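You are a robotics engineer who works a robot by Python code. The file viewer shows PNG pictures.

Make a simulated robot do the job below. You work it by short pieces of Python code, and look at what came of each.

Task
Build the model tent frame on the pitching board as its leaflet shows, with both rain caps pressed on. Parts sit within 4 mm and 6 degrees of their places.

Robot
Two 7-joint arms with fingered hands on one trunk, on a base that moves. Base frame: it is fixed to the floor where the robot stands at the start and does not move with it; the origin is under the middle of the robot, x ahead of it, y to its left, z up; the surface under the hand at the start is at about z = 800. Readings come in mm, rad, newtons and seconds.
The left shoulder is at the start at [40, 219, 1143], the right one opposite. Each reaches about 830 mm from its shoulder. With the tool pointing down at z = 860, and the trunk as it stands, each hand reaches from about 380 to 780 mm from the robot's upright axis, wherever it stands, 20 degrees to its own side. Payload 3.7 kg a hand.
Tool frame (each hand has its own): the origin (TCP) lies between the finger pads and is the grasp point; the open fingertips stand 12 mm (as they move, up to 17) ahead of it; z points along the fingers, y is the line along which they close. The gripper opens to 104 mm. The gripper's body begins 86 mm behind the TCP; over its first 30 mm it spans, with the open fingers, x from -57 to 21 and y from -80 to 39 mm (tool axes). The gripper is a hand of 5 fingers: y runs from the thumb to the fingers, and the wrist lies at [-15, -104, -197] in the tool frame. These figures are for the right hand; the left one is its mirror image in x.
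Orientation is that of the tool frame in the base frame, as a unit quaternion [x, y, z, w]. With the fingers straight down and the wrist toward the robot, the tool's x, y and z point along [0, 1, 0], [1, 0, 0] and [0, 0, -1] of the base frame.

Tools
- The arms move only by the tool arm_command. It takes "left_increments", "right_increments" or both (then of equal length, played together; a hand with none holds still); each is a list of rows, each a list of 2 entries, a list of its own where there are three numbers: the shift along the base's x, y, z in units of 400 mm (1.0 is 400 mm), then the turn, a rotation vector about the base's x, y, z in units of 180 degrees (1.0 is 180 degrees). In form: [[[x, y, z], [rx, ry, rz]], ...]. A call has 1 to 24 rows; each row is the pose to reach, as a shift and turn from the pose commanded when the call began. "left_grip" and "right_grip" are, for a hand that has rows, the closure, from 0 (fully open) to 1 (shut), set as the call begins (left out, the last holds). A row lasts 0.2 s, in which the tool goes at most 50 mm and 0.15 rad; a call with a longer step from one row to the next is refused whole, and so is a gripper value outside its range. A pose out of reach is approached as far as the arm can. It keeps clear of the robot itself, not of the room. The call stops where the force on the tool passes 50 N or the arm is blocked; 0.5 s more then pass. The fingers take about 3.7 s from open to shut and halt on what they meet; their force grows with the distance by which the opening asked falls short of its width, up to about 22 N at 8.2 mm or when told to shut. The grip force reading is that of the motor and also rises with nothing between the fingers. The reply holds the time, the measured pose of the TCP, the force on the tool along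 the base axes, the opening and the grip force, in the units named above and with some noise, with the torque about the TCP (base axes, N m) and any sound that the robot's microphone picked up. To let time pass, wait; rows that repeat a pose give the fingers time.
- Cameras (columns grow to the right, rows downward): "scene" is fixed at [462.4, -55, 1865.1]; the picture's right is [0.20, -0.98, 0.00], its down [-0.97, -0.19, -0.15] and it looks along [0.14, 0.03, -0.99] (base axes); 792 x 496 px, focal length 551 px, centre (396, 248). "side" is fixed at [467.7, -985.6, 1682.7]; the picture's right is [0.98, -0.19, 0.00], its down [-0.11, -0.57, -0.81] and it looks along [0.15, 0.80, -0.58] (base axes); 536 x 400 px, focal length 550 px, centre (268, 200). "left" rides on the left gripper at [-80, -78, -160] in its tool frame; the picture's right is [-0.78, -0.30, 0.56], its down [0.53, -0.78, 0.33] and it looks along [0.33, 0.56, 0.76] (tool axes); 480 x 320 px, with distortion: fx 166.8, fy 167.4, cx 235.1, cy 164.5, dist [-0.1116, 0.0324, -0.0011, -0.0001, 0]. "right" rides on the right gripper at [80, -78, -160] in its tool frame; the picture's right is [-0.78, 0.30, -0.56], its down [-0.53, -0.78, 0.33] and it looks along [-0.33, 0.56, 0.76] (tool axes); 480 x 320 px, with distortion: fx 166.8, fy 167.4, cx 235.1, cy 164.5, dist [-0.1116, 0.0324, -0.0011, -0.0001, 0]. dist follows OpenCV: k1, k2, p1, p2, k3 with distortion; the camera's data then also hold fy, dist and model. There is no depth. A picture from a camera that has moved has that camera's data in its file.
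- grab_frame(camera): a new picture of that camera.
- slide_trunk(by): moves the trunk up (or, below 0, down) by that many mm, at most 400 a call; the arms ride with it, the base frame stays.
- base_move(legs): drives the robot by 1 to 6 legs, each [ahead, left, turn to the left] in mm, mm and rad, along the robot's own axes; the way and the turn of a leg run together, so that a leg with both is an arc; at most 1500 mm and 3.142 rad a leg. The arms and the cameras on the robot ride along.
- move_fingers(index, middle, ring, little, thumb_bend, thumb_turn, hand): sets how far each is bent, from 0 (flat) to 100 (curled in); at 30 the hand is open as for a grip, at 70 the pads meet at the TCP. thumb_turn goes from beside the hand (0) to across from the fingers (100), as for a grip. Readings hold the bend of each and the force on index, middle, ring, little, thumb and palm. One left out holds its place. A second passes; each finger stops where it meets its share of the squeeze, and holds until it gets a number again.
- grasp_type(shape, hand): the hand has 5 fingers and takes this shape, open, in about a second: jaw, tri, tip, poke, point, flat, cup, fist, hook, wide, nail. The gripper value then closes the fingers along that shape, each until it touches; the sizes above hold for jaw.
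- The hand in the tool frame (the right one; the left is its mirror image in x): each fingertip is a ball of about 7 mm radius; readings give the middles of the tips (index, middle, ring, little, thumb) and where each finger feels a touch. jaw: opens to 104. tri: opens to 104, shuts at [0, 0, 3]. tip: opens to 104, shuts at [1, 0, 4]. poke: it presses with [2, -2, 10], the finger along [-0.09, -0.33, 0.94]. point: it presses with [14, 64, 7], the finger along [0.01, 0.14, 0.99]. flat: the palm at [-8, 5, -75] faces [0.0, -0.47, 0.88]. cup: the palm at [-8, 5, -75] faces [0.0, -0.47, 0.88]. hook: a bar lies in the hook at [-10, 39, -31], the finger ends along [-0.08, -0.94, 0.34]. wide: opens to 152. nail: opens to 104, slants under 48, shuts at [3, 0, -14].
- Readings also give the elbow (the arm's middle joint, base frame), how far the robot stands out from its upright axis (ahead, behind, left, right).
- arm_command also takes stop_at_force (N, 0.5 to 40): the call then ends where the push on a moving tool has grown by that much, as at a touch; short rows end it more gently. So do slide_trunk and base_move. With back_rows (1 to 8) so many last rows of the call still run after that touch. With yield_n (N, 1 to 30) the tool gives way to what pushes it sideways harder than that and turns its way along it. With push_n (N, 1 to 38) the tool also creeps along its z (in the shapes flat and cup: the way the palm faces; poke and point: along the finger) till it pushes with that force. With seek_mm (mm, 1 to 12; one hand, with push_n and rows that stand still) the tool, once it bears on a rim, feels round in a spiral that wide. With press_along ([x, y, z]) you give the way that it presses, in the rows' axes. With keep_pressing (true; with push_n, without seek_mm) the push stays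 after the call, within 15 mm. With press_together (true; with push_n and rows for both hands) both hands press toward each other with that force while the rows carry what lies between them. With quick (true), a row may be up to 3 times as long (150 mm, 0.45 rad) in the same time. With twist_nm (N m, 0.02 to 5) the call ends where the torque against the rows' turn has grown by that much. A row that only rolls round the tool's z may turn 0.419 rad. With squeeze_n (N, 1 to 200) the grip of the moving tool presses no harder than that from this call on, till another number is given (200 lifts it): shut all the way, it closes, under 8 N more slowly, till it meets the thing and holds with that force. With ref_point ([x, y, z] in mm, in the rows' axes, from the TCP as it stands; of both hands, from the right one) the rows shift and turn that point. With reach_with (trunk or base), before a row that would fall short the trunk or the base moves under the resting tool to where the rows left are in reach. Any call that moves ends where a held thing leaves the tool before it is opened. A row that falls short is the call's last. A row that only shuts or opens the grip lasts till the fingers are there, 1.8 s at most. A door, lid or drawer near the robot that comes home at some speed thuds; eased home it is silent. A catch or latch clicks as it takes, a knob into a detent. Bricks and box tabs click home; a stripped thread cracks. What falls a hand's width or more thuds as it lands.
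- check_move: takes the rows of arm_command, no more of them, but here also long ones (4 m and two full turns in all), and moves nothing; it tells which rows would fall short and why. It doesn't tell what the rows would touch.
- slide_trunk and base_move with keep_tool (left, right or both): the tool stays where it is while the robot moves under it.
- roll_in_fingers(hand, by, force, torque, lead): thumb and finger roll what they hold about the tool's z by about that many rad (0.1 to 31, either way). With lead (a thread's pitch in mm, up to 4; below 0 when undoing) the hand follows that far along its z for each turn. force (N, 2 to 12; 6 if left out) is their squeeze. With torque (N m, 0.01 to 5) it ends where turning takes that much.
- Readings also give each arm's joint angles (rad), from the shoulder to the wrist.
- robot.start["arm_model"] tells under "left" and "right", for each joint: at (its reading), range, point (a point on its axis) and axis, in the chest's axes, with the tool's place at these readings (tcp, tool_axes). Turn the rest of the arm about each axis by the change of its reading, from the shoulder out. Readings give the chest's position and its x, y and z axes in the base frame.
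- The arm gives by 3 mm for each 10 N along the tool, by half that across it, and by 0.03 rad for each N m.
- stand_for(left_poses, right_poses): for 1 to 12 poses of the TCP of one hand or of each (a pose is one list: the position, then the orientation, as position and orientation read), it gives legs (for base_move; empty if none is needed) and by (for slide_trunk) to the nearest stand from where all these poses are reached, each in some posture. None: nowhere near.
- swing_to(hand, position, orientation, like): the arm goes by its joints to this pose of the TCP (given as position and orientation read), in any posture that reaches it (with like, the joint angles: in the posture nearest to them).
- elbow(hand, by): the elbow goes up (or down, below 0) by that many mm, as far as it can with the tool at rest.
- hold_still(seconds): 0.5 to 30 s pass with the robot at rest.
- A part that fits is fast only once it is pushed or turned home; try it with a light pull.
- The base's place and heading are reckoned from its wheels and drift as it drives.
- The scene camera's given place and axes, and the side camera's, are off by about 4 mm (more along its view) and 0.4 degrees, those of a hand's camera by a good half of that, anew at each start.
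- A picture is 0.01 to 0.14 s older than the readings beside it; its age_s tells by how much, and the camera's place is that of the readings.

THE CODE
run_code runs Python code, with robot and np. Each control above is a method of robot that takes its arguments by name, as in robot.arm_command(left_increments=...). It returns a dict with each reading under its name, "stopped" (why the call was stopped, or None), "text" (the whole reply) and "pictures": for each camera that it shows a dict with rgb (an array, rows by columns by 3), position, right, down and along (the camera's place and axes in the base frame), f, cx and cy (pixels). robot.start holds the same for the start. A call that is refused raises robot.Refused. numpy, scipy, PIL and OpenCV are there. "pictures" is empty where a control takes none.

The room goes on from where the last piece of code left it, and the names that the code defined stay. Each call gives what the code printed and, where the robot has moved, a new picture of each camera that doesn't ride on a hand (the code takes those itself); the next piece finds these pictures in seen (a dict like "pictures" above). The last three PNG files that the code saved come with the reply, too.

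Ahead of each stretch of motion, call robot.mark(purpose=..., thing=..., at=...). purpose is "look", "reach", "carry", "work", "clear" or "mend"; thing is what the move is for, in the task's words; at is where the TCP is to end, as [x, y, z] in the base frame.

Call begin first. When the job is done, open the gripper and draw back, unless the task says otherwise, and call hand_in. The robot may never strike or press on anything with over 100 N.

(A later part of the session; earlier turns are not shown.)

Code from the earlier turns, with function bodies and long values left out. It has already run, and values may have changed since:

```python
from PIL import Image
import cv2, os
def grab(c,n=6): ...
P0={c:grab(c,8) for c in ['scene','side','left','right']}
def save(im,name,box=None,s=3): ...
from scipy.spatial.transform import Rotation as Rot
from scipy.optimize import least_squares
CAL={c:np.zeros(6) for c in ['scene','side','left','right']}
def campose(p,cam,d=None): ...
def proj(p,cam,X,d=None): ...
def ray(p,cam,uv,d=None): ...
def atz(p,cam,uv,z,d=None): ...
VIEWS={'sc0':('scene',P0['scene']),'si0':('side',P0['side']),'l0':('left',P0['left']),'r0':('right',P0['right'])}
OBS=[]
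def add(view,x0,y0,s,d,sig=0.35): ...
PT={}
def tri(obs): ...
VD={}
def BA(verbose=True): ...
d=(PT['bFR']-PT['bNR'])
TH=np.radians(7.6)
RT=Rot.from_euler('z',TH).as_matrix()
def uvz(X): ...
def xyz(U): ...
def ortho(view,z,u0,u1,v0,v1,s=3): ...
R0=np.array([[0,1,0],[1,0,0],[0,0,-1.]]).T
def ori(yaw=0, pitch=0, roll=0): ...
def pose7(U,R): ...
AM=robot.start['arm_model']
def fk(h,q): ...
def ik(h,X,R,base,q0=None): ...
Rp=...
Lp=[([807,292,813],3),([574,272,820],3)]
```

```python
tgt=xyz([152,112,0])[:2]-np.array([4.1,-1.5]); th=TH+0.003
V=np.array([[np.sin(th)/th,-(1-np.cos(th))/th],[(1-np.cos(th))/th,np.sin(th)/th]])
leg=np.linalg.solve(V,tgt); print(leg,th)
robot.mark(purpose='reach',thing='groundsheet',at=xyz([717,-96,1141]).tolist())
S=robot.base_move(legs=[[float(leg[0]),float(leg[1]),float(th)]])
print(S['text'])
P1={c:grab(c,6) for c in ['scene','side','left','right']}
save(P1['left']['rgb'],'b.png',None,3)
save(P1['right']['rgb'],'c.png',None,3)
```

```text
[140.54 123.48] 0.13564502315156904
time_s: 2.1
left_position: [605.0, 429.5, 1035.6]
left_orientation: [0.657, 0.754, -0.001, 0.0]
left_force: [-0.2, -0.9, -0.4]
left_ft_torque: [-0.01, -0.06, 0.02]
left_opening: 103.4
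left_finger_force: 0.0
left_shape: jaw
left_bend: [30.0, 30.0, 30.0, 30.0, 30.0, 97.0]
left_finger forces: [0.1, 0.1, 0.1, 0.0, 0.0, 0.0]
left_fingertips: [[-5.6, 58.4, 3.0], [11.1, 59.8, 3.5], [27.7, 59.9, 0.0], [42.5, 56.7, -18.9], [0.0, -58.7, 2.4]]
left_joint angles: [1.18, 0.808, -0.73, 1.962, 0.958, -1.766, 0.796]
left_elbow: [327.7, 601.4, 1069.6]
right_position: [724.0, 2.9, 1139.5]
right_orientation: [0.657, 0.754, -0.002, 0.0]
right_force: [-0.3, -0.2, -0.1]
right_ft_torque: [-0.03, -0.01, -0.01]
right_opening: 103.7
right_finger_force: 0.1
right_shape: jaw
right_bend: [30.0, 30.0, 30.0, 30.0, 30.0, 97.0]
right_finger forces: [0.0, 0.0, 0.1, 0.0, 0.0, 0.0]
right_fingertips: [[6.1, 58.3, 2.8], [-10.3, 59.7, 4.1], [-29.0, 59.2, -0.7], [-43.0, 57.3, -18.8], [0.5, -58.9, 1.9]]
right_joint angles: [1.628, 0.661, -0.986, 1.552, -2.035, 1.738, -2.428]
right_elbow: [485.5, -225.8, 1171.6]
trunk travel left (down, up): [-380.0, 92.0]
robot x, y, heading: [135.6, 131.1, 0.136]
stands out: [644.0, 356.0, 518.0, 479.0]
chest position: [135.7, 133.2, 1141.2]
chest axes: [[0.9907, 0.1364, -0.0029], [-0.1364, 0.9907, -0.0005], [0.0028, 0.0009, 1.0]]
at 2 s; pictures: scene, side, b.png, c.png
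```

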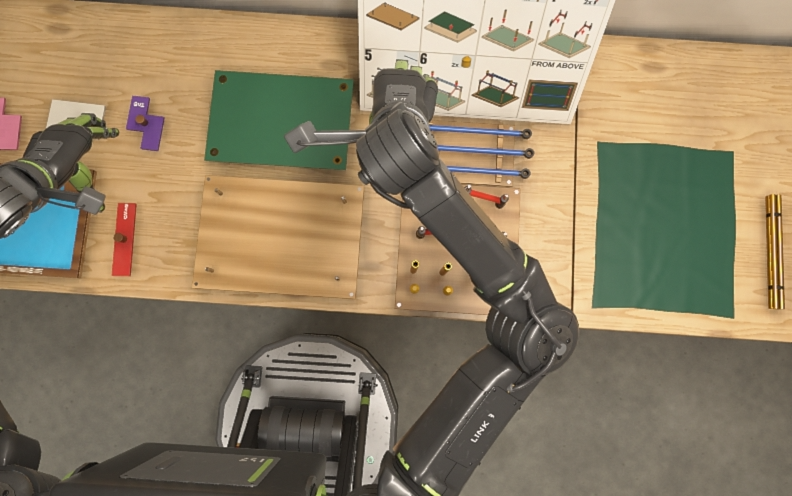

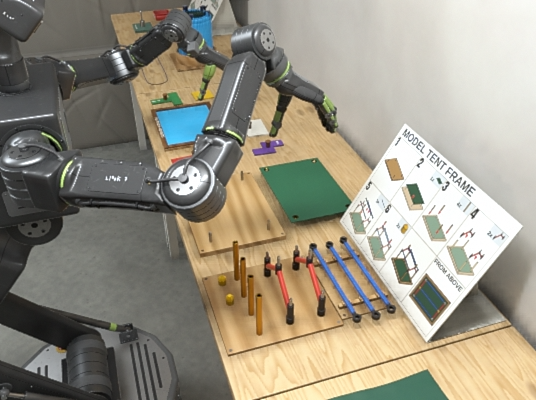

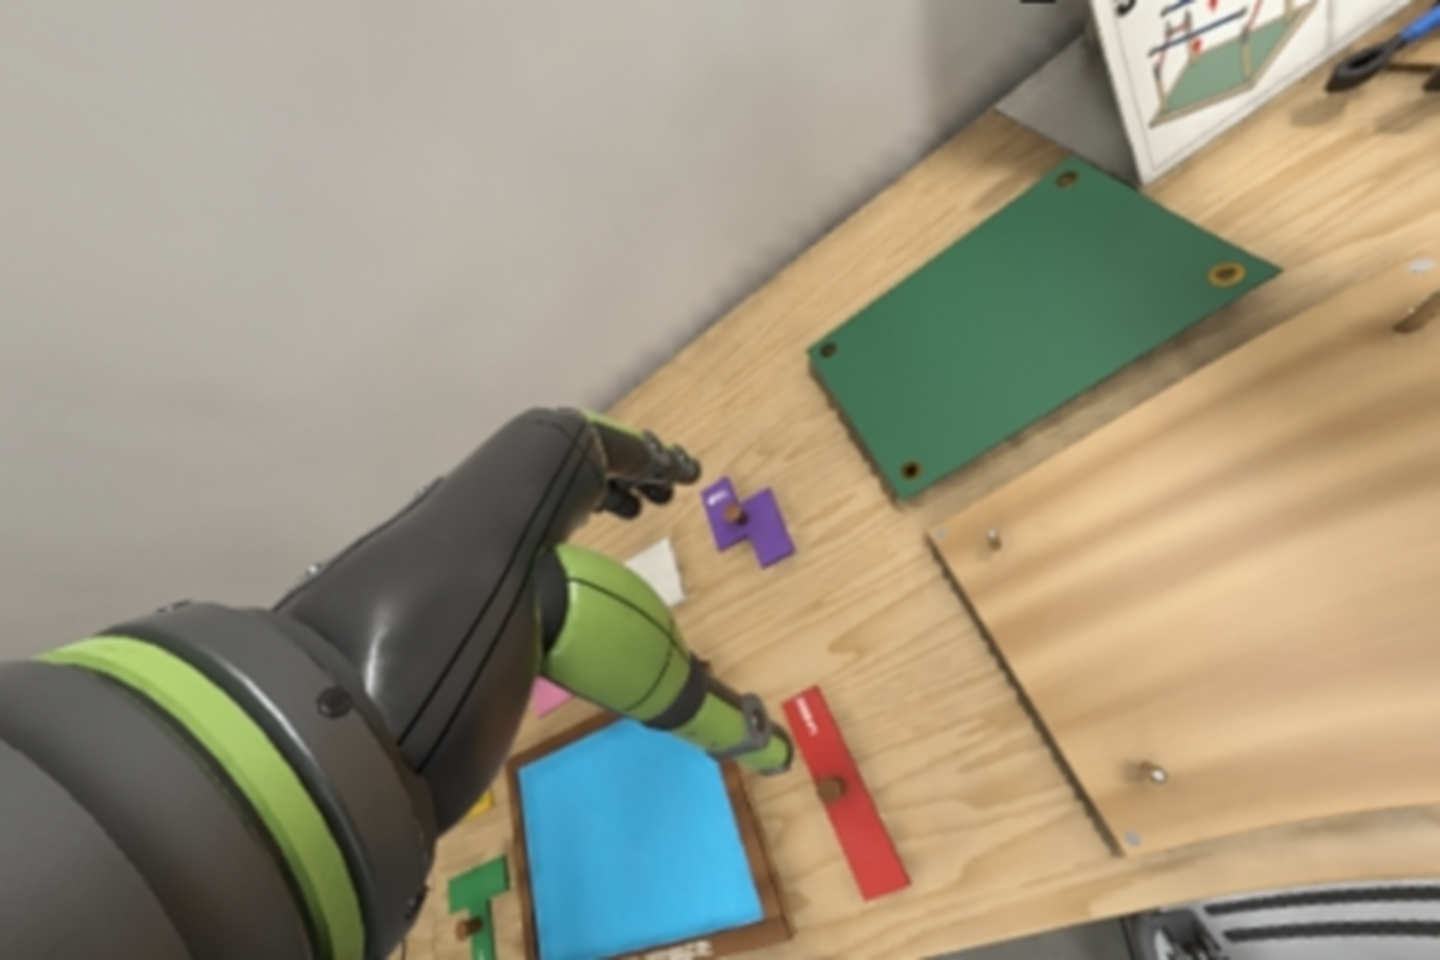

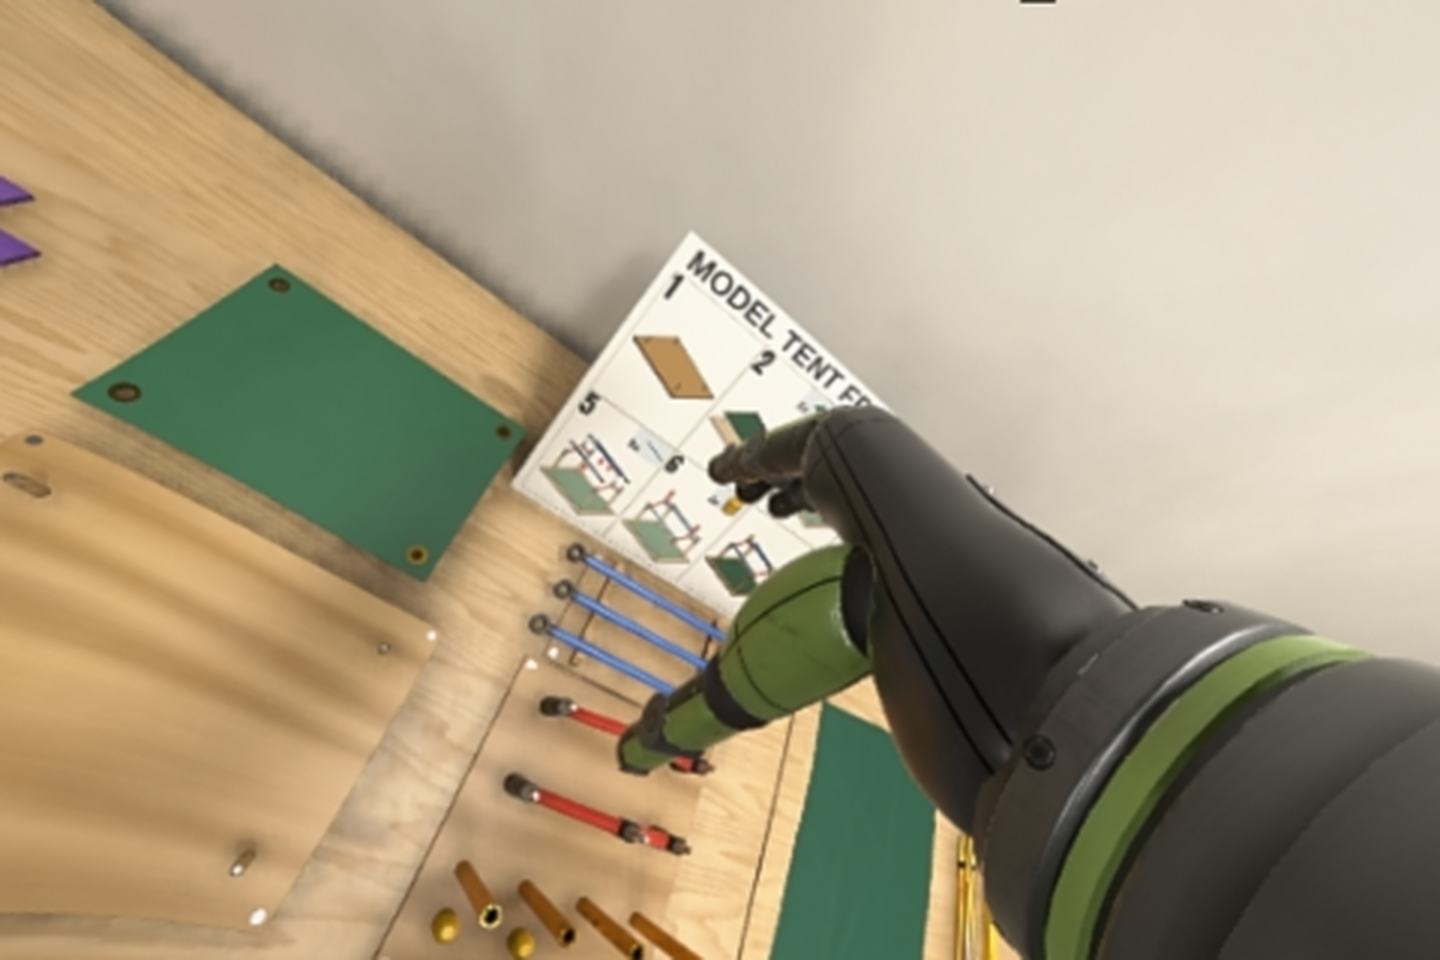

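```python
from PIL import ImageDraw
VIEWS.update(l1=('left',P1['left']),r1=('right',P1['right']),sc1=('scene',P1['scene']),si1=('side',P1['side']))
def vproj(view,X):
    cam,p=VIEWS[view]; return proj(p,cam,X,CAL[cam]+VD.get(view,0))
def tiles(view,names,fn,h=8,s=14,cols=6,pts=None,mark=True):
    cam,p=VIEWS[view]; H,W=p['rgb'].shape[:2]; L=[]
    I=Image.fromarray(np.clip(p['rgb'],0,255).astype(np.uint8))
    for k in names:
        uv=vproj(view,(pts or PT)[k])
        if 1<uv[0]<W-1 and 1<uv[1]<H-1: L.append((k,uv))
    T=2*h*s; out=Image.new('RGB',(T*min(cols,len(L)),T*((len(L)+cols-1)//cols))); org={}
    for i,(k,uv) in enumerate(L):
        x0,y0=int(round(uv[0]))-h,int(round(uv[1]))-h
        t=I.crop((x0,y0,x0+2*h,y0+2*h)).resize((T,T),Image.LANCZOS); d=ImageDraw.Draw(t)
        a,b=(uv[0]-x0)*s,(uv[1]-y0)*s
        if mark: d.ellipse((a-2,b-2,a+2,b+2),fill=(255,0,255))
        d.text((3,3),k,fill=(0,255,255)); d.rectangle((0,0,T-1,T-1),outline=(0,0,0))
        ox,oy=T*(i%cols),T*(i//cols); out.paste(t,(ox,oy)); org[k]=(x0-ox/s,y0-oy/s,s)
    out.save(fn); TORG[view]=org
TORG={}
def addt(view,d,sig=0.3):
    for k,v in d.items():
        x0,y0,s=TORG[view][k]
        OBS[:]=[o for o in OBS if not(o[0]==view and o[1]==k)]
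        add(view,x0,y0,s,{k:v},sig)
PT['bNL']=xyz([500.3,269.3,809.4])
base_names=[a+b for a in 'bsen' for b in ['FL','FR','NL','NR']]
tiles('l1',base_names+['lBL'],'a.png')
tiles('r1',base_names+['lBL','lTL','tFL','kNL','p1','r1L','r2L','r3L'],'b.png')
tiles('sc1',base_names+['tNL','tNR','p1','p2'],'c.png')
```

```text
at 2 s; pictures: a.png, b.png, c.png
```

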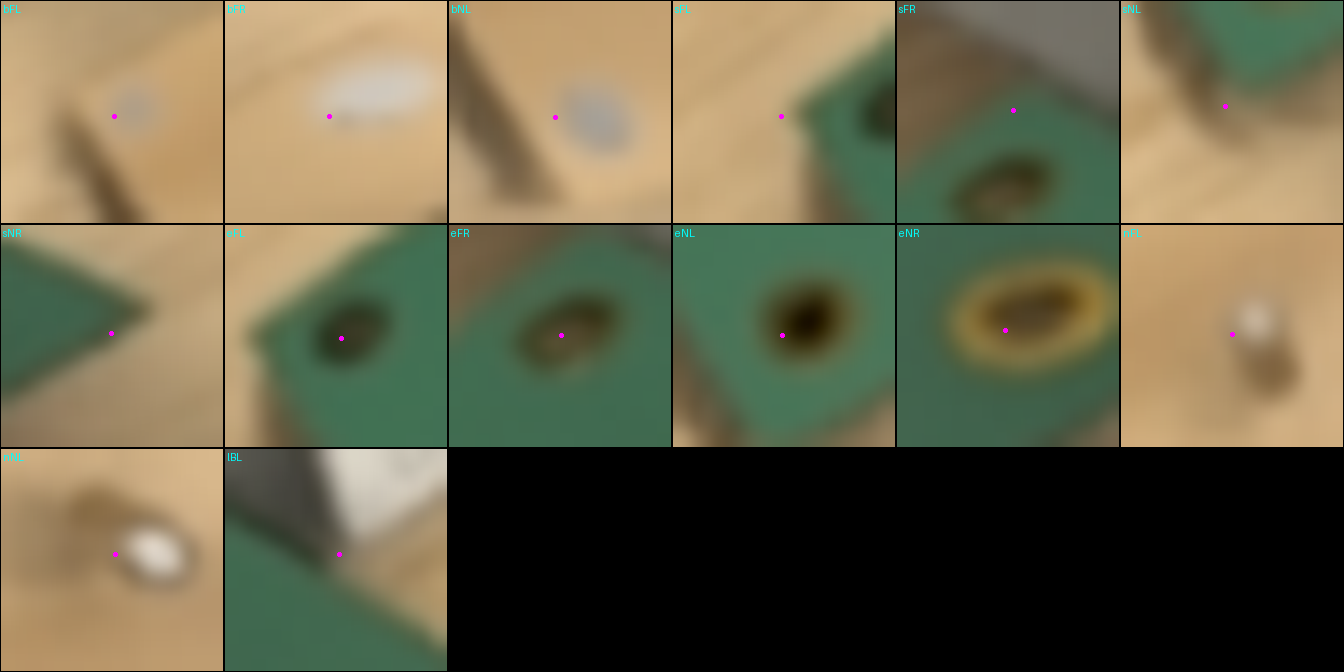

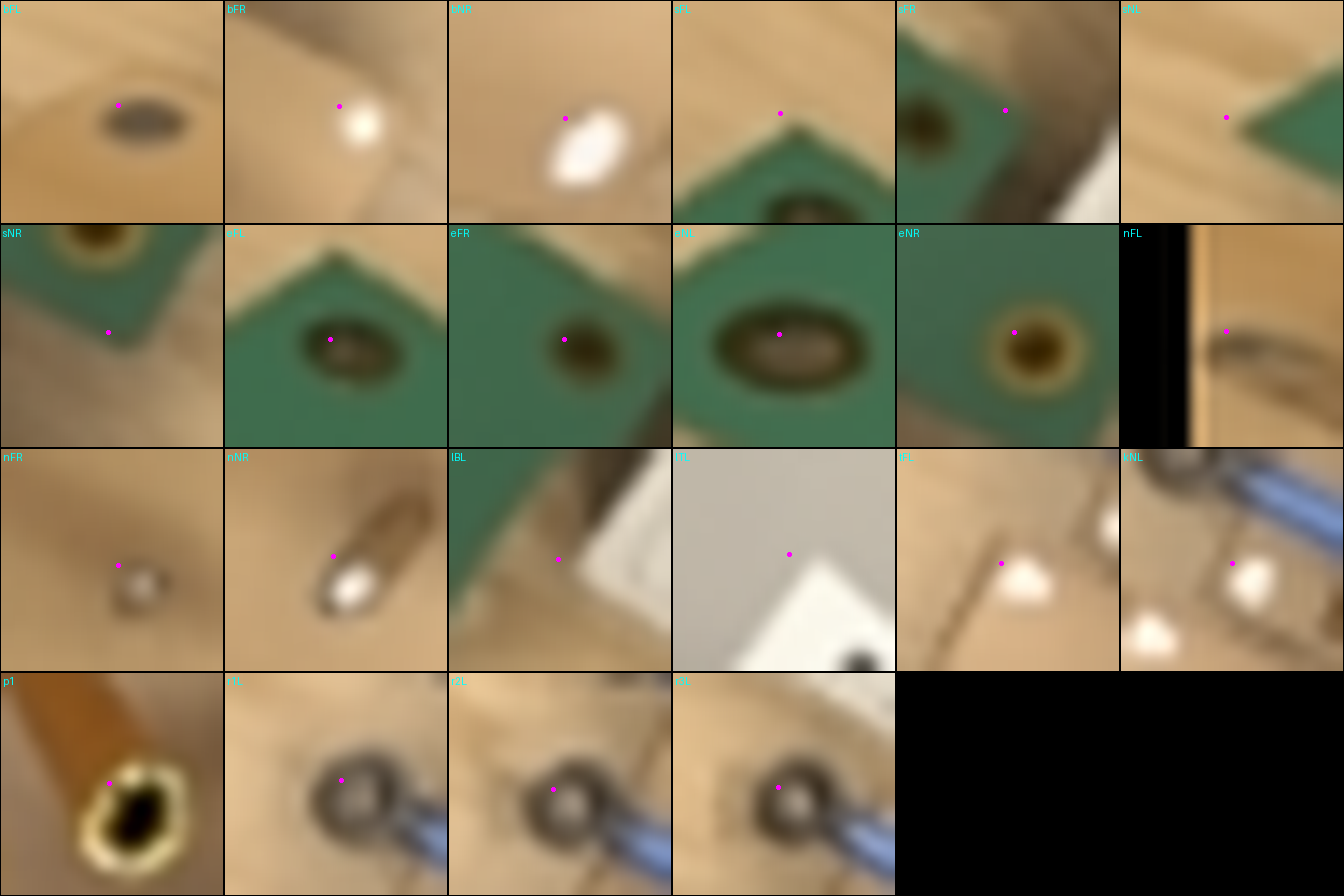

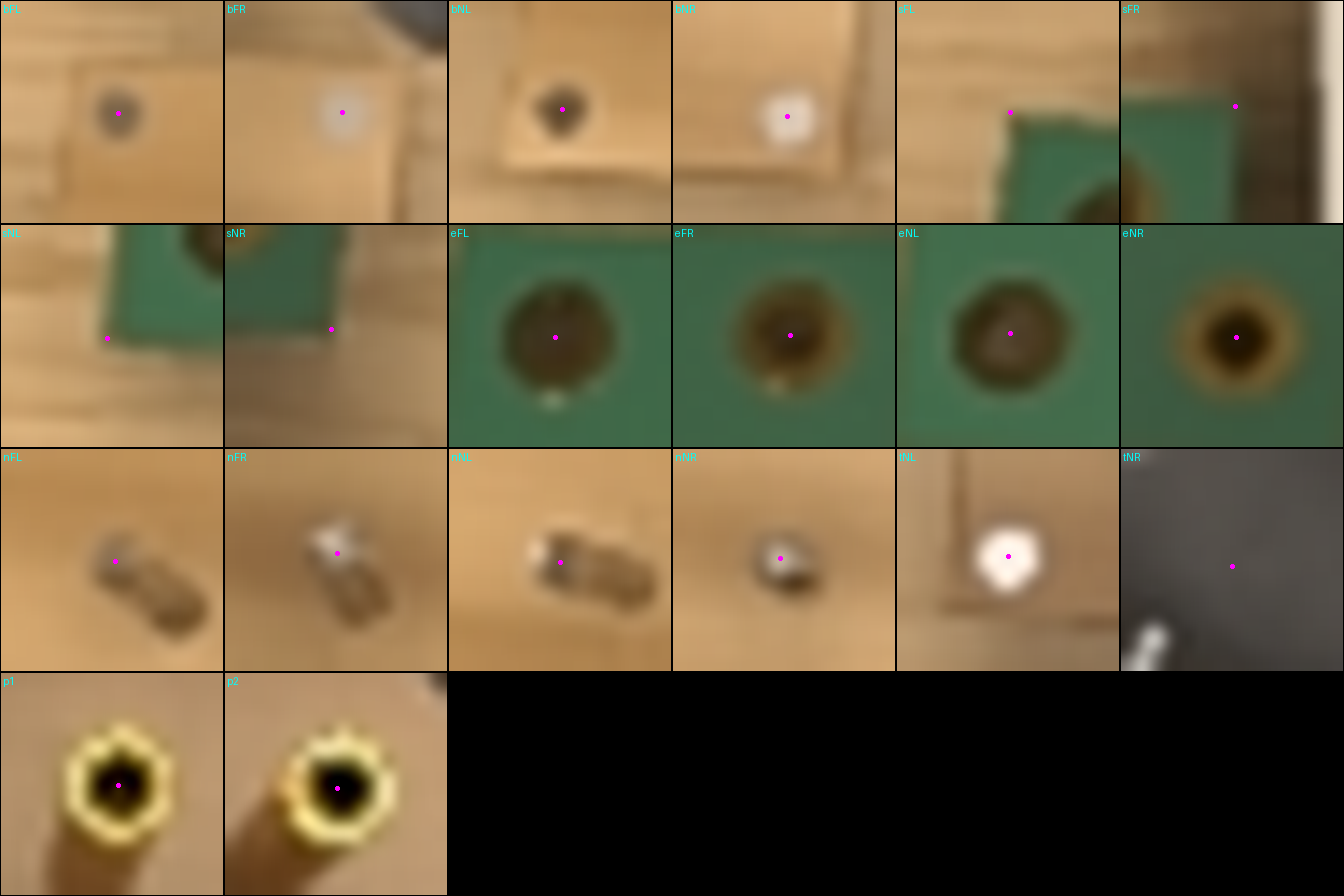

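```python
addt('l1',dict(bFL=(135,108),bFR=(376,90,.5),bNL=(597,120),sFL=(790,108,.5),sFR=(1030,80,.6),sNL=(1250,100,.5),sNR=(158,310,.6),eFL=(352,333),eFR=(568,332),eNL=(805,322),eNR=(1033,316,.4),nFL=(1256,322,.5),nNL=(158,554,.5),lBL=(354,545,.6)))
addt('r1',dict(bFL=(144,122),bFR=(361,125),bNR=(588,148),sFL=(797,122,.5),sFR=(1033,120,.5),sNL=(1233,130,.6),sNR=(131,354,.5),eFL=(352,351),eFR=(586,350),eNL=(791,348),eNR=(1035,350),nFR=(142,587,.5),nNR=(349,589,.5),lBL=(577,574,.6),lTL=(819,553,.6),tFL=(1023,580),kNL=(1252,582),p1=(136,817),r1L=(357,798,.4),r2L=(570,806,.4),r3L=(796,802,.4)))
addt('sc1',dict(bNL=(562,111),nNL=(560,560,.6),eFL=(558,337),eFR=(792,335),eNL=(1011,335),eNR=(1238,339)))
ODO=np.zeros(3); OLD={'l0','r0'}; PP=np.zeros(1); CO=np.array([600,100,0.])
def vpose(view,cal=None,vd=None,odo=None):
    cam,p=VIEWS[view]
    d=(CAL[cam] if cal is None else cal)+(VD.get(view,np.zeros(6)) if vd is None else vd)
    t,R=campose(p,cam,d)
    if cam in('scene','side') or view in OLD:
        o=ODO if odo is None else odo; Rz=Rot.from_euler('z',o[2]*1e-3).as_matrix()
        t=Rz@(t-CO)+CO+np.r_[o[:2],0]; R=Rz@R
    return t,R
def cproj(p,t,R,X,pp=None):
    Y=(np.atleast_2d(X)-t)@R; x=Y[:,0]/Y[:,2]; y=Y[:,1]/Y[:,2]; o0=0
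    if 'dist' in p:
        k1,k2,p1,p2,k3=p['dist']; r2=x*x+y*y; k=1+k1*r2+k2*r2*r2
        x,y=x*k+2*p1*x*y+p2*(r2+2*x*x), y*k+p1*(r2+2*y*y)+2*p2*x*y
        o0=PP[0] if pp is None else pp
    o=np.stack([p['f']*x+p['cx']+o0,p.get('fy',p['f'])*y+p['cy']+o0],1)
    return o[0] if np.ndim(X)==1 else o
def vproj(view,X): return cproj(VIEWS[view][1],*vpose(view),X)
def vray(view,uv):
    cam,p=VIEWS[view]; t,R=vpose(view); o0=PP[0] if 'dist' in p else 0
    x0=(uv[0]-p['cx']-o0)/p['f']; y0=(uv[1]-p['cy']-o0)/p.get('fy',p['f']); x,y=x0,y0
    if 'dist' in p:
        k1,k2,p1,p2,k3=p['dist']
        for i in range(60):
            r2=x*x+y*y; k=1+k1*r2+k2*r2*r2
            x,y=(x0-2*p1*x*y-p2*(r2+2*x*x))/k,(y0-p1*(r2+2*y*y)-2*p2*x*y)/k
    v=R@np.array([x,y,1]); return t,v/np.linalg.norm(v)
def vatz(view,uv,z):
    t,v=vray(view,uv); return t+v*(z-t[2])/v[2]
def tri(obs):
    A=np.zeros((3,3));b=np.zeros(3)
    for view,uv in obs:
        t,v=vray(view,uv); M=np.eye(3)-np.outer(v,v); A+=M; b+=M@t
    return np.linalg.solve(A,b)
C4=['FL','FR','NL','NR']
LEVEL=[['b'+c for c in C4],['t'+c for c in C4],['n'+c for c in C4],['e'+c for c in C4],['s'+c for c in C4],['p1','p2','p3','p4'],['r1L','r1R','r2L','r2R','r3L','r3R'],['g1L','g1R','g2L','g2R'],['g1M','g2M']]
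def BA(verbose=True):
    from collections import Counter
    cnt=Counter(o[1] for o in OBS); names=[k for k in cnt if cnt[k]>1]; ix={k:i for i,k in enumerate(names)}
    cams=list(CAL); hv=[v for v in VIEWS if VIEWS[v][0] in('left','right') and any(o[0]==v for o in OBS)]
    X0=[PT[k] if k in PT else tri([(o[0],o[2]) for o in OBS if o[1]==k]) for k in names]
    sc=np.array([1,1,1,1e-3,1e-3,1e-3])
    x0=np.concatenate([CAL[c]/sc for c in cams]+[VD.get(v,np.zeros(6))/sc for v in hv]+[ODO,PP]+X0)
    n1=6*(len(cams)+len(hv)); n0=n1+4
    byv={}
    for v in VIEWS:
        l=[o for o in OBS if o[0]==v and o[1] in ix]
        if l: byv[v]=([o[1] for o in l],np.array([ix[o[1]] for o in l]),np.array([o[2] for o in l]),np.array([o[3] for o in l]))
    cache={}
    def res(x,det=False):
        X=x[n0:].reshape(-1,3); out=[];dd={}
        for v,(nm,ii,uv,sg) in byv.items():
            cam,p=VIEWS[v]; i=cams.index(cam); vd=np.zeros(6)
            if v in hv: j=4+hv.index(v); vd=x[6*j:6*j+6]*sc
            key=(v,x[6*i:6*i+6].tobytes(),vd.tobytes(),x[n1:n1+3].tobytes())
            if key not in cache: cache[key]=vpose(v,x[6*i:6*i+6]*sc,vd,x[n1:n1+3])
            e=cproj(p,*cache[key],X[ii],x[n1+3])-uv
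            dd[v]=list(zip(nm,e)); out.append((e/sg[:,None]).ravel())
        for i,c in enumerate(cams):
            s=np.array([3,3,5,5,5,5]) if c in('scene','side') else np.array([1.5,1.5,2,3,3,3])
            out.append(x[6*i:6*i+6]/s)
        for j in range(4,4+len(hv)): out.append(x[6*j:6*j+6]/np.array([.5,.5,.5,1.5,1.5,1.5]))
        out.append((x[n1:n0]-[0,0,0,.25])/[5,5,8,.3])
        for g in LEVEL:
            z=X[[ix[k] for k in g if k in ix],2]; out.append((z-z.mean())/0.15)
        for a in 'btnes':
            Q=X[[ix[a+c] for c in C4]]; out.append((Q[0]+Q[3]-Q[1]-Q[2])[:2]/0.2); out.append([(np.linalg.norm(Q[0]-Q[3])-np.linalg.norm(Q[1]-Q[2]))/.2])
        for a,b in ['bn','es']:
            out.append((X[[ix[a+c] for c in C4]].mean(0)-X[[ix[b+c] for c in C4]].mean(0))[:2]/.1)
        return dd if det else np.concatenate(out)
    r=least_squares(res,x0,max_nfev=8); r=least_squares(res,r.x,loss='soft_l1',f_scale=2,max_nfev=15)
    for i,c in enumerate(cams): CAL[c]=r.x[6*i:6*i+6]*sc
    for j,v in enumerate(hv): VD[v]=r.x[6*(j+4):6*(j+4)+6]*sc
    ODO[:]=r.x[n1:n1+3]; PP[:]=r.x[n1+3]
    for k,X in zip(names,r.x[n0:].reshape(-1,3)): PT[k]=X
    if verbose:
        for c in cams: print(c,CAL[c]/sc)
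        print('odo',ODO,'pp',PP)
        for v,l in res(r.x,True).items(): print(v,'rms %.2f'%np.sqrt(np.mean([e@e for k,e in l])),VD.get(v,np.zeros(6))/sc,[(k,e.round(1).tolist()) for k,e in l if np.linalg.norm(e)>0.9])
BA()
for k in sorted(PT): print(k,uvz(PT[k]))
```

```text
scene [-0.    4.19  3.78 -6.76 -0.06 -2.36]
side [-0.68 -0.42 -3.89 -0.76 -0.85  0.97]
left [ 0.25 -0.31  0.03  0.19 -0.7   0.37]
right [-0.15 -1.2   0.16  1.73 -0.1   1.69]
odo [-1.09 -4.04 -0.13] pp [0.13]
sc0 rms 0.19 [0. 0. 0. 0. 0. 0.] []
si0 rms 0.27 [0. 0. 0. 0. 0. 0.] []
l0 rms 0.38 [-0.16 -0.1   0.01 -0.29 -1.27 -0.84] []
r0 rms 0.41 [ 0.4  -0.13 -0.49  0.17  0.64  1.14] [('g2L', [0.3, -0.9]), ('g2R', [1.1, -0.0])]
l1 rms 0.30 [ 0.19  0.07 -0.01  0.34  1.06  0.94] []
r1 rms 0.24 [-0.43  0.01  0.51  0.25 -0.67 -0.68] []
sc1 rms 0.12 [0. 0. 0. 0. 0. 0.] []
bFL [704.85 265.33 810.72]
bFR [704.93 -31.22 810.71]
bNL [499.04 265.26 810.72]
bNR [499.13 -31.29 810.7 ]
eFL [910.06 258.48 816.35]
eFR [909.99  16.16 816.36]
eNL [758.67 258.54 816.35]
eNR [758.56  16.18 816.32]
g1L [ 623.89 -155.71  872.47]
g1M [ 623.88 -231.45  923.36]
g1R [ 623.7  -306.39  872.47]
g2L [ 694.68 -155.33  872.47]
g2M [ 694.95 -230.91  923.34]
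g2R [ 694.08 -305.75  872.47]
kNL [ 741.59 -138.37  801.67]
kNR [ 741.72 -323.44  800.67]
lBL [871.23 -19.91 799.13]
lBR [ 868.95 -444.16  802.87]
lTL [1021.32  -19.52 1064.04]
lTR [1020.52 -443.3  1064.17]
nFL [677.83 237.97 839.3 ]
nFR [677.7   -4.04 839.3 ]
nNL [526.22 238.05 839.31]
nNR [526.1   -3.97 839.32]
p1 [ 553.29 -146.47  913.52]
p2 [ 553.4  -203.1   913.49]
p3 [ 553.64 -259.11  913.51]
p4 [ 553.62 -315.72  913.5 ]
r1L [ 755.82 -109.99  818.32]
r1R [ 755.86 -351.87  818.34]
r2L [ 796.54 -116.05  818.33]
r2R [ 796.95 -357.37  818.33]
r3L [ 836.41 -110.1   818.33]
r3R [ 836.46 -351.62  818.34]
sFL [928.02 276.29 814.75]
sFR [927.61  -1.91 814.7 ]
sNL [741.05 276.53 814.71]
sNR [740.67  -1.66 814.73]
tFL [ 722.01 -123.19  803.67]
tFR [ 721.92 -338.73  803.65]
tNL [ 485.83 -123.1   803.64]
tNR [ 485.75 -338.64  803.65]
at 2 s; pictures: none, as the robot has not moved
```

```python
BASE=np.r_[S['chest position'],0.1368]
qs=np.array(S['right_joint angles']); qn=np.array([1.2,.4,-1.1,1.3,.8,-1.3,.8])
for U,y in Rp:
    q,e,el=ik('right',xyz(U),ori(y),BASE,qn); print(U,y,q,'%.1f'%e,uvz(el).round())
qe,e,el=ik('right',xyz([775,-28,930]),ori(-3),BASE,qn); print(qe,e)
Rb=Rot.from_euler('z',BASE[3]).as_matrix()
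for s in np.linspace(0,1,11):
    p,R,_=fk('right',qs+(qe-qs)*s); print(uvz(Rb@p+BASE[:3]).round(),uvz(Rb@R[:,2]))
def cur(h): return np.array(S[h+'_position']),Rot.from_quat(S[h+'_orientation']).as_matrix()
def inc(h,X,R):
    p0,Rc=cur(h); return [((np.array(X)-p0)/400).tolist(),(Rot.from_matrix(R@Rc.T).as_rotvec()/np.pi).tolist()]
r=robot.check_move(right_increments=[inc('right',xyz(U),ori(y)) for U,y in [([805,-14,815],-3),([573,-34,860],-3),([573,-34,822],-3),([624,-231,1000],0),([602,-4,1030],90),([602,238,1030],90)]])
print(r['text'])
r=robot.check_move(left_increments=[inc('left',xyz(U),ori(y)) for U,y in [([805,288,815],3),([573,268,860],3),([573,268,822],3)]])
print(r['text'])
```

```text
[807, -10, 813] -3 [ 1.12  0.35 -1.19  1.14  0.63 -1.13  0.87] 0.0 [ 468. -196. 1017.]
[574, -30, 820] -3 [ 1.02  0.82 -1.42  2.2   0.48 -1.48  1.44] 0.0 [ 390. -322. 1024.]
[555, -143, 905] 0 [ 1.04  1.28 -1.16  2.37  0.83 -1.3   1.12] 0.0 [ 289. -403. 1094.]
[555, -312, 905] 0 [ 1.11  1.69 -1.29  2.08  1.2  -0.82  0.56] 0.0 [ 178. -422. 1155.]
[527, 242, 915] 30 [ 1.45  0.08 -1.57  1.93  0.83 -1.45  1.35] 0.0 [ 506. -110. 1104.]
[679, 242, 915] 30 [ 1.34  0.04 -1.35  1.39  0.84 -1.27  0.81] 0.0 [ 500.  -98. 1073.]
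[527, 0, 915] 0 [ 1.58  0.75 -1.71  2.43  0.83 -1.57  1.72] 0.0 [ 436. -307. 1141.]
[696, -228, 890] 0 [ 1.03  1.1  -1.04  1.72  0.99 -1.1   0.63] 0.0 [ 333. -380. 1070.]
[603, 242, 1010] 90 [ 1.42  0.08 -1.13  1.38  1.54 -1.34 -0.34] 0.0 [ 505. -112. 1102.]
[603, 0, 1010] 90 [ 1.33  0.73 -1.01  1.7   1.82 -1.46 -0.61] 0.0 [ 434. -303. 1093.]
[838, -228, 818] 0 [ 1.12  0.59 -1.01  0.83  0.99 -0.9   0.18] 0.0 [ 442. -267. 1034.]
[527, 121, 960] 0 [ 1.87  0.27 -1.77  2.2   1.13 -1.54  1.97] 0.0 [ 488. -171. 1230.]
[679, 121, 960] 0 [ 1.59  0.3  -1.54  1.67  0.96 -1.48  1.4 ] 0.0 [ 500. -178. 1148.]
[603, 121, 1020] 0 [ 1.89  0.33 -1.66  1.93  1.21 -1.51  1.63] 0.0 [ 482. -186. 1237.]
[510, -143, 818] 0 [ 0.77  1.32 -1.28  2.41  0.45 -1.16  1.3 ] 0.0 [ 263. -407. 1076.]
[603, 242, 1040] 30 [ 1.7   0.09 -1.4   1.65  1.15 -1.41  1.06] 0.0 [ 505. -112. 1186.]
[ 1.32  0.52 -1.23  1.44  0.82 -1.35  0.93] 0.001104988736344458
[ 714.  -93. 1143.] [ 0. -0. -1.]
[ 712.   10. 1149.] [-0.07  0.49 -0.87]
[ 697.   90. 1191.] [-0.18  0.87 -0.46]
[ 696.  129. 1255.] [-0.18  0.98  0.11]
[ 723.  125. 1312.] [0.04 0.8  0.6 ]
[ 775.   90. 1333.] [0.43 0.43 0.79]
[ 835.   44. 1302.] [0.81 0.04 0.59]
[ 877.    4. 1224.] [ 0.97 -0.21  0.08]
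[ 882.  -21. 1119.] [ 0.84 -0.27 -0.48]
[ 846.  -30. 1014.] [ 0.46 -0.17 -0.87]
[775. -28. 930.] [ 0.  0. -1.]
right hand would fall short: row 5, 6 (row 5: joint 7 at its end (1 is at the shoulder); short by 133.0 mm and 0.925 rad; another posture of the arm reaches the last pose; with reach_with the robot looks for a place from which the rows are in reach)
right fingertips at the last pose, as now bent (base frame): [[549.0, 372.0, 1029.0], [566.0, 375.0, 1028.0], [583.0, 377.0, 1032.0], [598.0, 377.0, 1050.0], [571.0, 256.0, 1029.0]]
every row is in reach
left fingertips at the last pose, as now bent (base frame): [[589.0, 344.0, 820.0], [587.0, 361.0, 819.0], [585.0, 378.0, 823.0], [579.0, 392.0, 842.0], [473.0, 329.0, 821.0]]
at 2 s; pictures: scene, side
```

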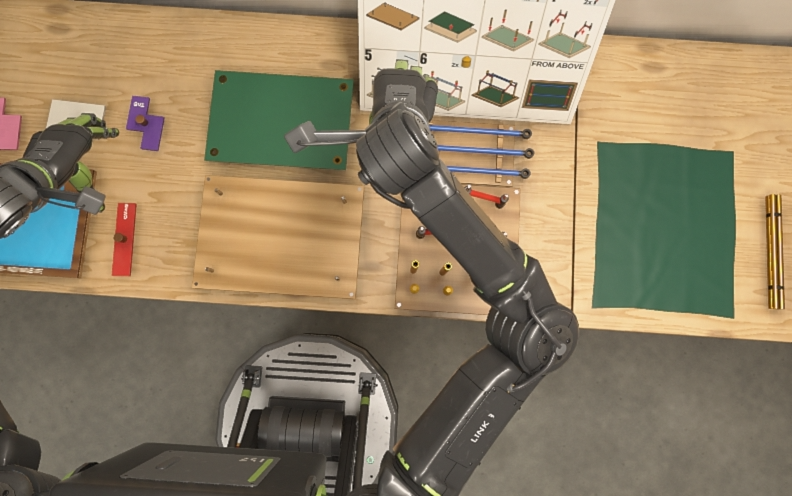

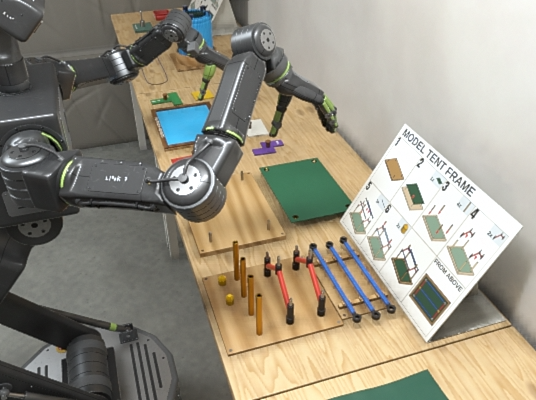

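```python
U=[745,-30,1000]
qe,e,el=ik('right',xyz(U),ori(-3),BASE,qn); print(qe,e)
robot.mark(purpose='reach',thing='groundsheet',at=xyz([805,-14,815]).tolist())
p=pose7(U,ori(-3))
try:
    S=robot.swing_to(hand='right',position=p[:3],orientation=p[3:],like=qe.tolist())
    print(S['text'])
except robot.Refused as ex: print('refused',ex)
```

```text
[ 1.53  0.6  -1.34  1.58  0.99 -1.44  1.01] 0.002000139770144862
time_s: 8.3
left_position: [604.8, 429.2, 1035.8]
left_orientation: [0.657, 0.754, -0.001, 0.0]
left_force: [0.3, -0.4, -0.1]
left_ft_torque: [0.01, -0.02, -0.04]
left_opening: 103.4
left_finger_force: 0.1
left_shape: jaw
left_bend: [30.0, 30.0, 30.0, 30.0, 30.0, 97.0]
left_finger forces: [0.0, 0.0, 0.0, 0.0, 0.0, 0.1]
left_fingertips: [[-5.6, 58.4, 3.0], [11.1, 59.8, 3.5], [27.7, 59.9, 0.0], [42.5, 56.7, -18.9], [0.0, -58.7, 2.4]]
left_joint angles: [1.178, 0.805, -0.724, 1.96, 0.956, -1.77, 0.794]
left_elbow: [329.1, 602.8, 1065.2]
right_position: [743.8, 67.7, 1000.7]
right_orientation: [0.678, 0.735, -0.002, 0.0]
right_force: [0.4, -0.4, -0.6]
right_ft_torque: [0.0, -0.05, -0.03]
right_opening: 103.8
right_finger_force: 0.0
right_shape: jaw
right_bend: [30.0, 30.0, 30.0, 30.0, 30.0, 97.0]
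right_finger forces: [0.0, 0.0, 0.1, 0.0, 0.0, 0.0]
right_fingertips: [[6.1, 58.3, 2.8], [-10.3, 59.7, 4.1], [-29.0, 59.2, -0.7], [-43.0, 57.3, -18.8], [0.5, -58.9, 1.9]]
right_joint angles: [1.508, 0.593, -1.295, 1.587, 0.974, -1.464, 0.997]
right_elbow: [495.1, -200.4, 1130.6]
trunk travel left (down, up): [-380.0, 92.0]
robot x, y, heading: [135.5, 131.0, 0.136]
stands out: [672.0, 356.0, 518.0, 454.0]
chest position: [135.0, 132.6, 1141.6]
chest axes: [[0.9907, 0.1362, -0.0026], [-0.1362, 0.9907, -0.0004], [0.0025, 0.0007, 1.0]]
at 8 s; pictures: scene, side
```

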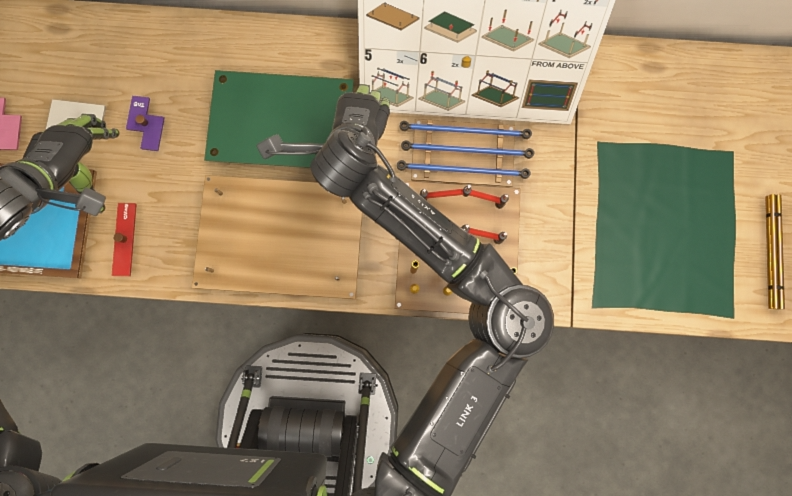

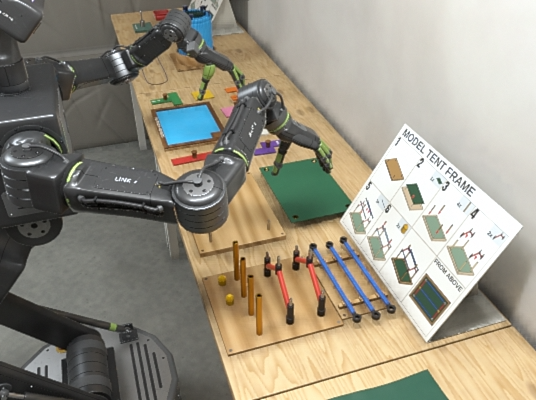

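```python
from scipy.interpolate import CubicSpline, PchipInterpolator
def snap(tag,cams=('left','right'),n=4):
    for c in cams:
        VIEWS[{'left':'l','right':'r','scene':'sc','side':'si'}[c]+tag]=(c,grab(c,n))
    ST[tag]=S
ST={}
snap('2',['right'])
CMD={h:cur(h) for h in('left','right')}
CMD['right']=(xyz([745,-30,1000]),ori(-3))
def show(hs=('left','right'),full=False):
    print('t',S.get('time_s'),'stopped',S['stopped'],{k:v for k,v in S.items() if k not in robot.start and k!='pictures'})
    for h in hs:
        p,R=cur(h); e=Rot.from_matrix(RT.T@R@R0.T).as_euler('ZYX',degrees=True)
        print(h,'uvz',uvz(p),'yaw/aboutV/aboutU',e,'F',uvz(S[h+'_force']),'T',uvz(S[h+'_ft_torque']),'open',S[h+'_opening'],'grip',S[h+'_finger_force'],'ff',S[h+'_finger forces'])
        print('   tips',S[h+'_fingertips'],'q',S[h+'_joint angles'])
    if full: print(S['text'])
def dense(h,wps,blend=25):
    # wps: list of (U,R); polyline with rounded corners, orientation spread along the way
    Ps=[CMD[h][0]]+[xyz(w[0]) for w in wps]; Rs=[CMD[h][1]]
    for w in wps: Rs.append(Rs[-1] if w[1] is None else w[1])
    rv=[Rot.from_matrix(R@Rs[0].T).as_rotvec() for R in Rs]
    Q=[np.r_[p,300*r] for p,r in zip(Ps,rv)]; out=[Q[0]]
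    for i in range(1,len(Q)-1):
        b=wps[i-1][2] if len(wps[i-1])>2 else blend
        d0=Q[i]-Q[i-1]; d1=Q[i+1]-Q[i]; l0=np.linalg.norm(d0); l1=np.linalg.norm(d1)
        a=Q[i]-d0*min(b/l0,.5); c=Q[i]+d1*min(b/l1,.5)
        for t in np.linspace(0,1,12): out.append((1-t)**2*a+2*t*(1-t)*Q[i]+t*t*c)
    out.append(Q[-1]); out=np.array(out)
    d=np.diff(out,axis=0); s=np.r_[0,np.cumsum(np.maximum(np.linalg.norm(d[:,:3],axis=1),np.linalg.norm(d[:,3:],axis=1))+1e-9)]
    return out,s
def profile(L,vmax,v0,v1,acc=12,nmin=1):
    for n in range(nmin,25):
        v=np.minimum(vmax,np.minimum(v0+acc*np.arange(n),v1+acc*np.arange(n)[::-1]))
        if v.sum()>=L: return np.cumsum(v)/v.sum()
    raise Exception('too long %f'%L)
def plan(wps,v=42,v0=12,v1=8,nmin=1,hold=0,acc=12):
    D={h:dense(h,w) for h,w in wps.items() if w is not None}
    f=profile(max(d[1][-1] for d in D.values()),v,v0,v1,acc,nmin); f=np.r_[f,np.ones(hold)]
    rows={};end={}
    for h,(o,s) in D.items():
        Q=np.stack([np.interp(f*s[-1],s,o[:,j]) for j in range(6)],1)
        rows[h+'_increments']=[[((q[:3]-CMD[h][0])/400).tolist(),(q[3:]/300/np.pi).tolist()] for q in Q]
        end[h]=(Q[-1,:3],Rot.from_rotvec(Q[-1,3:]/300).as_matrix()@CMD[h][1])
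    return rows,end
def go(right=None,left=None,v=42,v0=12,v1=8,nmin=1,hold=0,acc=12,check=True,quiet=False,**kw):
    global S
    rows,end=plan(dict(left=left,right=right),v,v0,v1,nmin,hold,acc)
    if check:
        t=robot.check_move(**rows)['text']
        if 'every row is in reach' not in t: raise Exception(t)
    S=robot.arm_command(**rows,**kw)
    for h in end:
        CMD[h]=cur(h) if (S['stopped'] or 'push_n' in kw or 'yield_n' in kw) else end[h]
    if not quiet: show(list(end))
    extra=[l for l in S['text'].split('\n') if l.split(':')[0] not in robot.start]
    if extra: print('  >>',extra)
    return S
robot.mark(purpose='reach',thing='groundsheet',at=xyz([804,-20,815]).tolist())
go(right=[([804,-21,845],ori(-3))],left=[([790,298,890],ori(3),50),([804,296,845],ori(3))],left_grip=0.2,right_grip=0.2)
snap('3')
save(VIEWS['l3'][1]['rgb'],'a.png',None,3); save(VIEWS['r3'][1]['rgb'],'b.png',None,3)
```

```text
t 11.1 stopped None {"left joints allow a turn about the tool's z of": [1.222, -1.222], "right joints allow a turn about the tool's z of": [1.222, -1.222]}
left uvz [802.1  296.02 844.3 ] yaw/aboutV/aboutU [ 2.79 -0.16 -0.01] F [-0.32 -0.16  1.1 ] T [-0.03  0.    0.01] open 84.7 grip 0.0 ff [0.1, 0.0, 0.0, 0.0, 0.0, 0.1]
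   tips [[-5.8, 49.3, 3.8], [10.8, 47.5, 3.9], [26.5, 48.7, -0.1], [43.2, 49.8, -14.5], [-0.2, -50.5, 3.1]] q [1.04, 0.449, -0.949, 1.26, 0.595, -1.225, 0.693]
right uvz [803.34 -21.33 845.  ] yaw/aboutV/aboutU [-2.98  0.17 -0.16] F [ 0.44 -0.46 -0.5 ] T [ 0.    0.01 -0.01] open 84.3 grip 0.0 ff [0.0, 0.0, 0.0, 0.1, 0.0, 0.1]
   tips [[5.7, 49.1, 4.2], [-10.5, 47.7, 4.2], [-27.5, 48.5, 0.0], [-42.9, 49.9, -15.4], [0.0, -49.4, 3.0]] q [1.276, 0.443, -1.386, 1.236, 0.785, -1.122, 0.958]
  >> ["left joints allow a turn about the tool's z of: [1.222, -1.222]", "right joints allow a turn about the tool's z of: [1.222, -1.222]"]
at 11 s; pictures: scene, side, a.png, b.png
```

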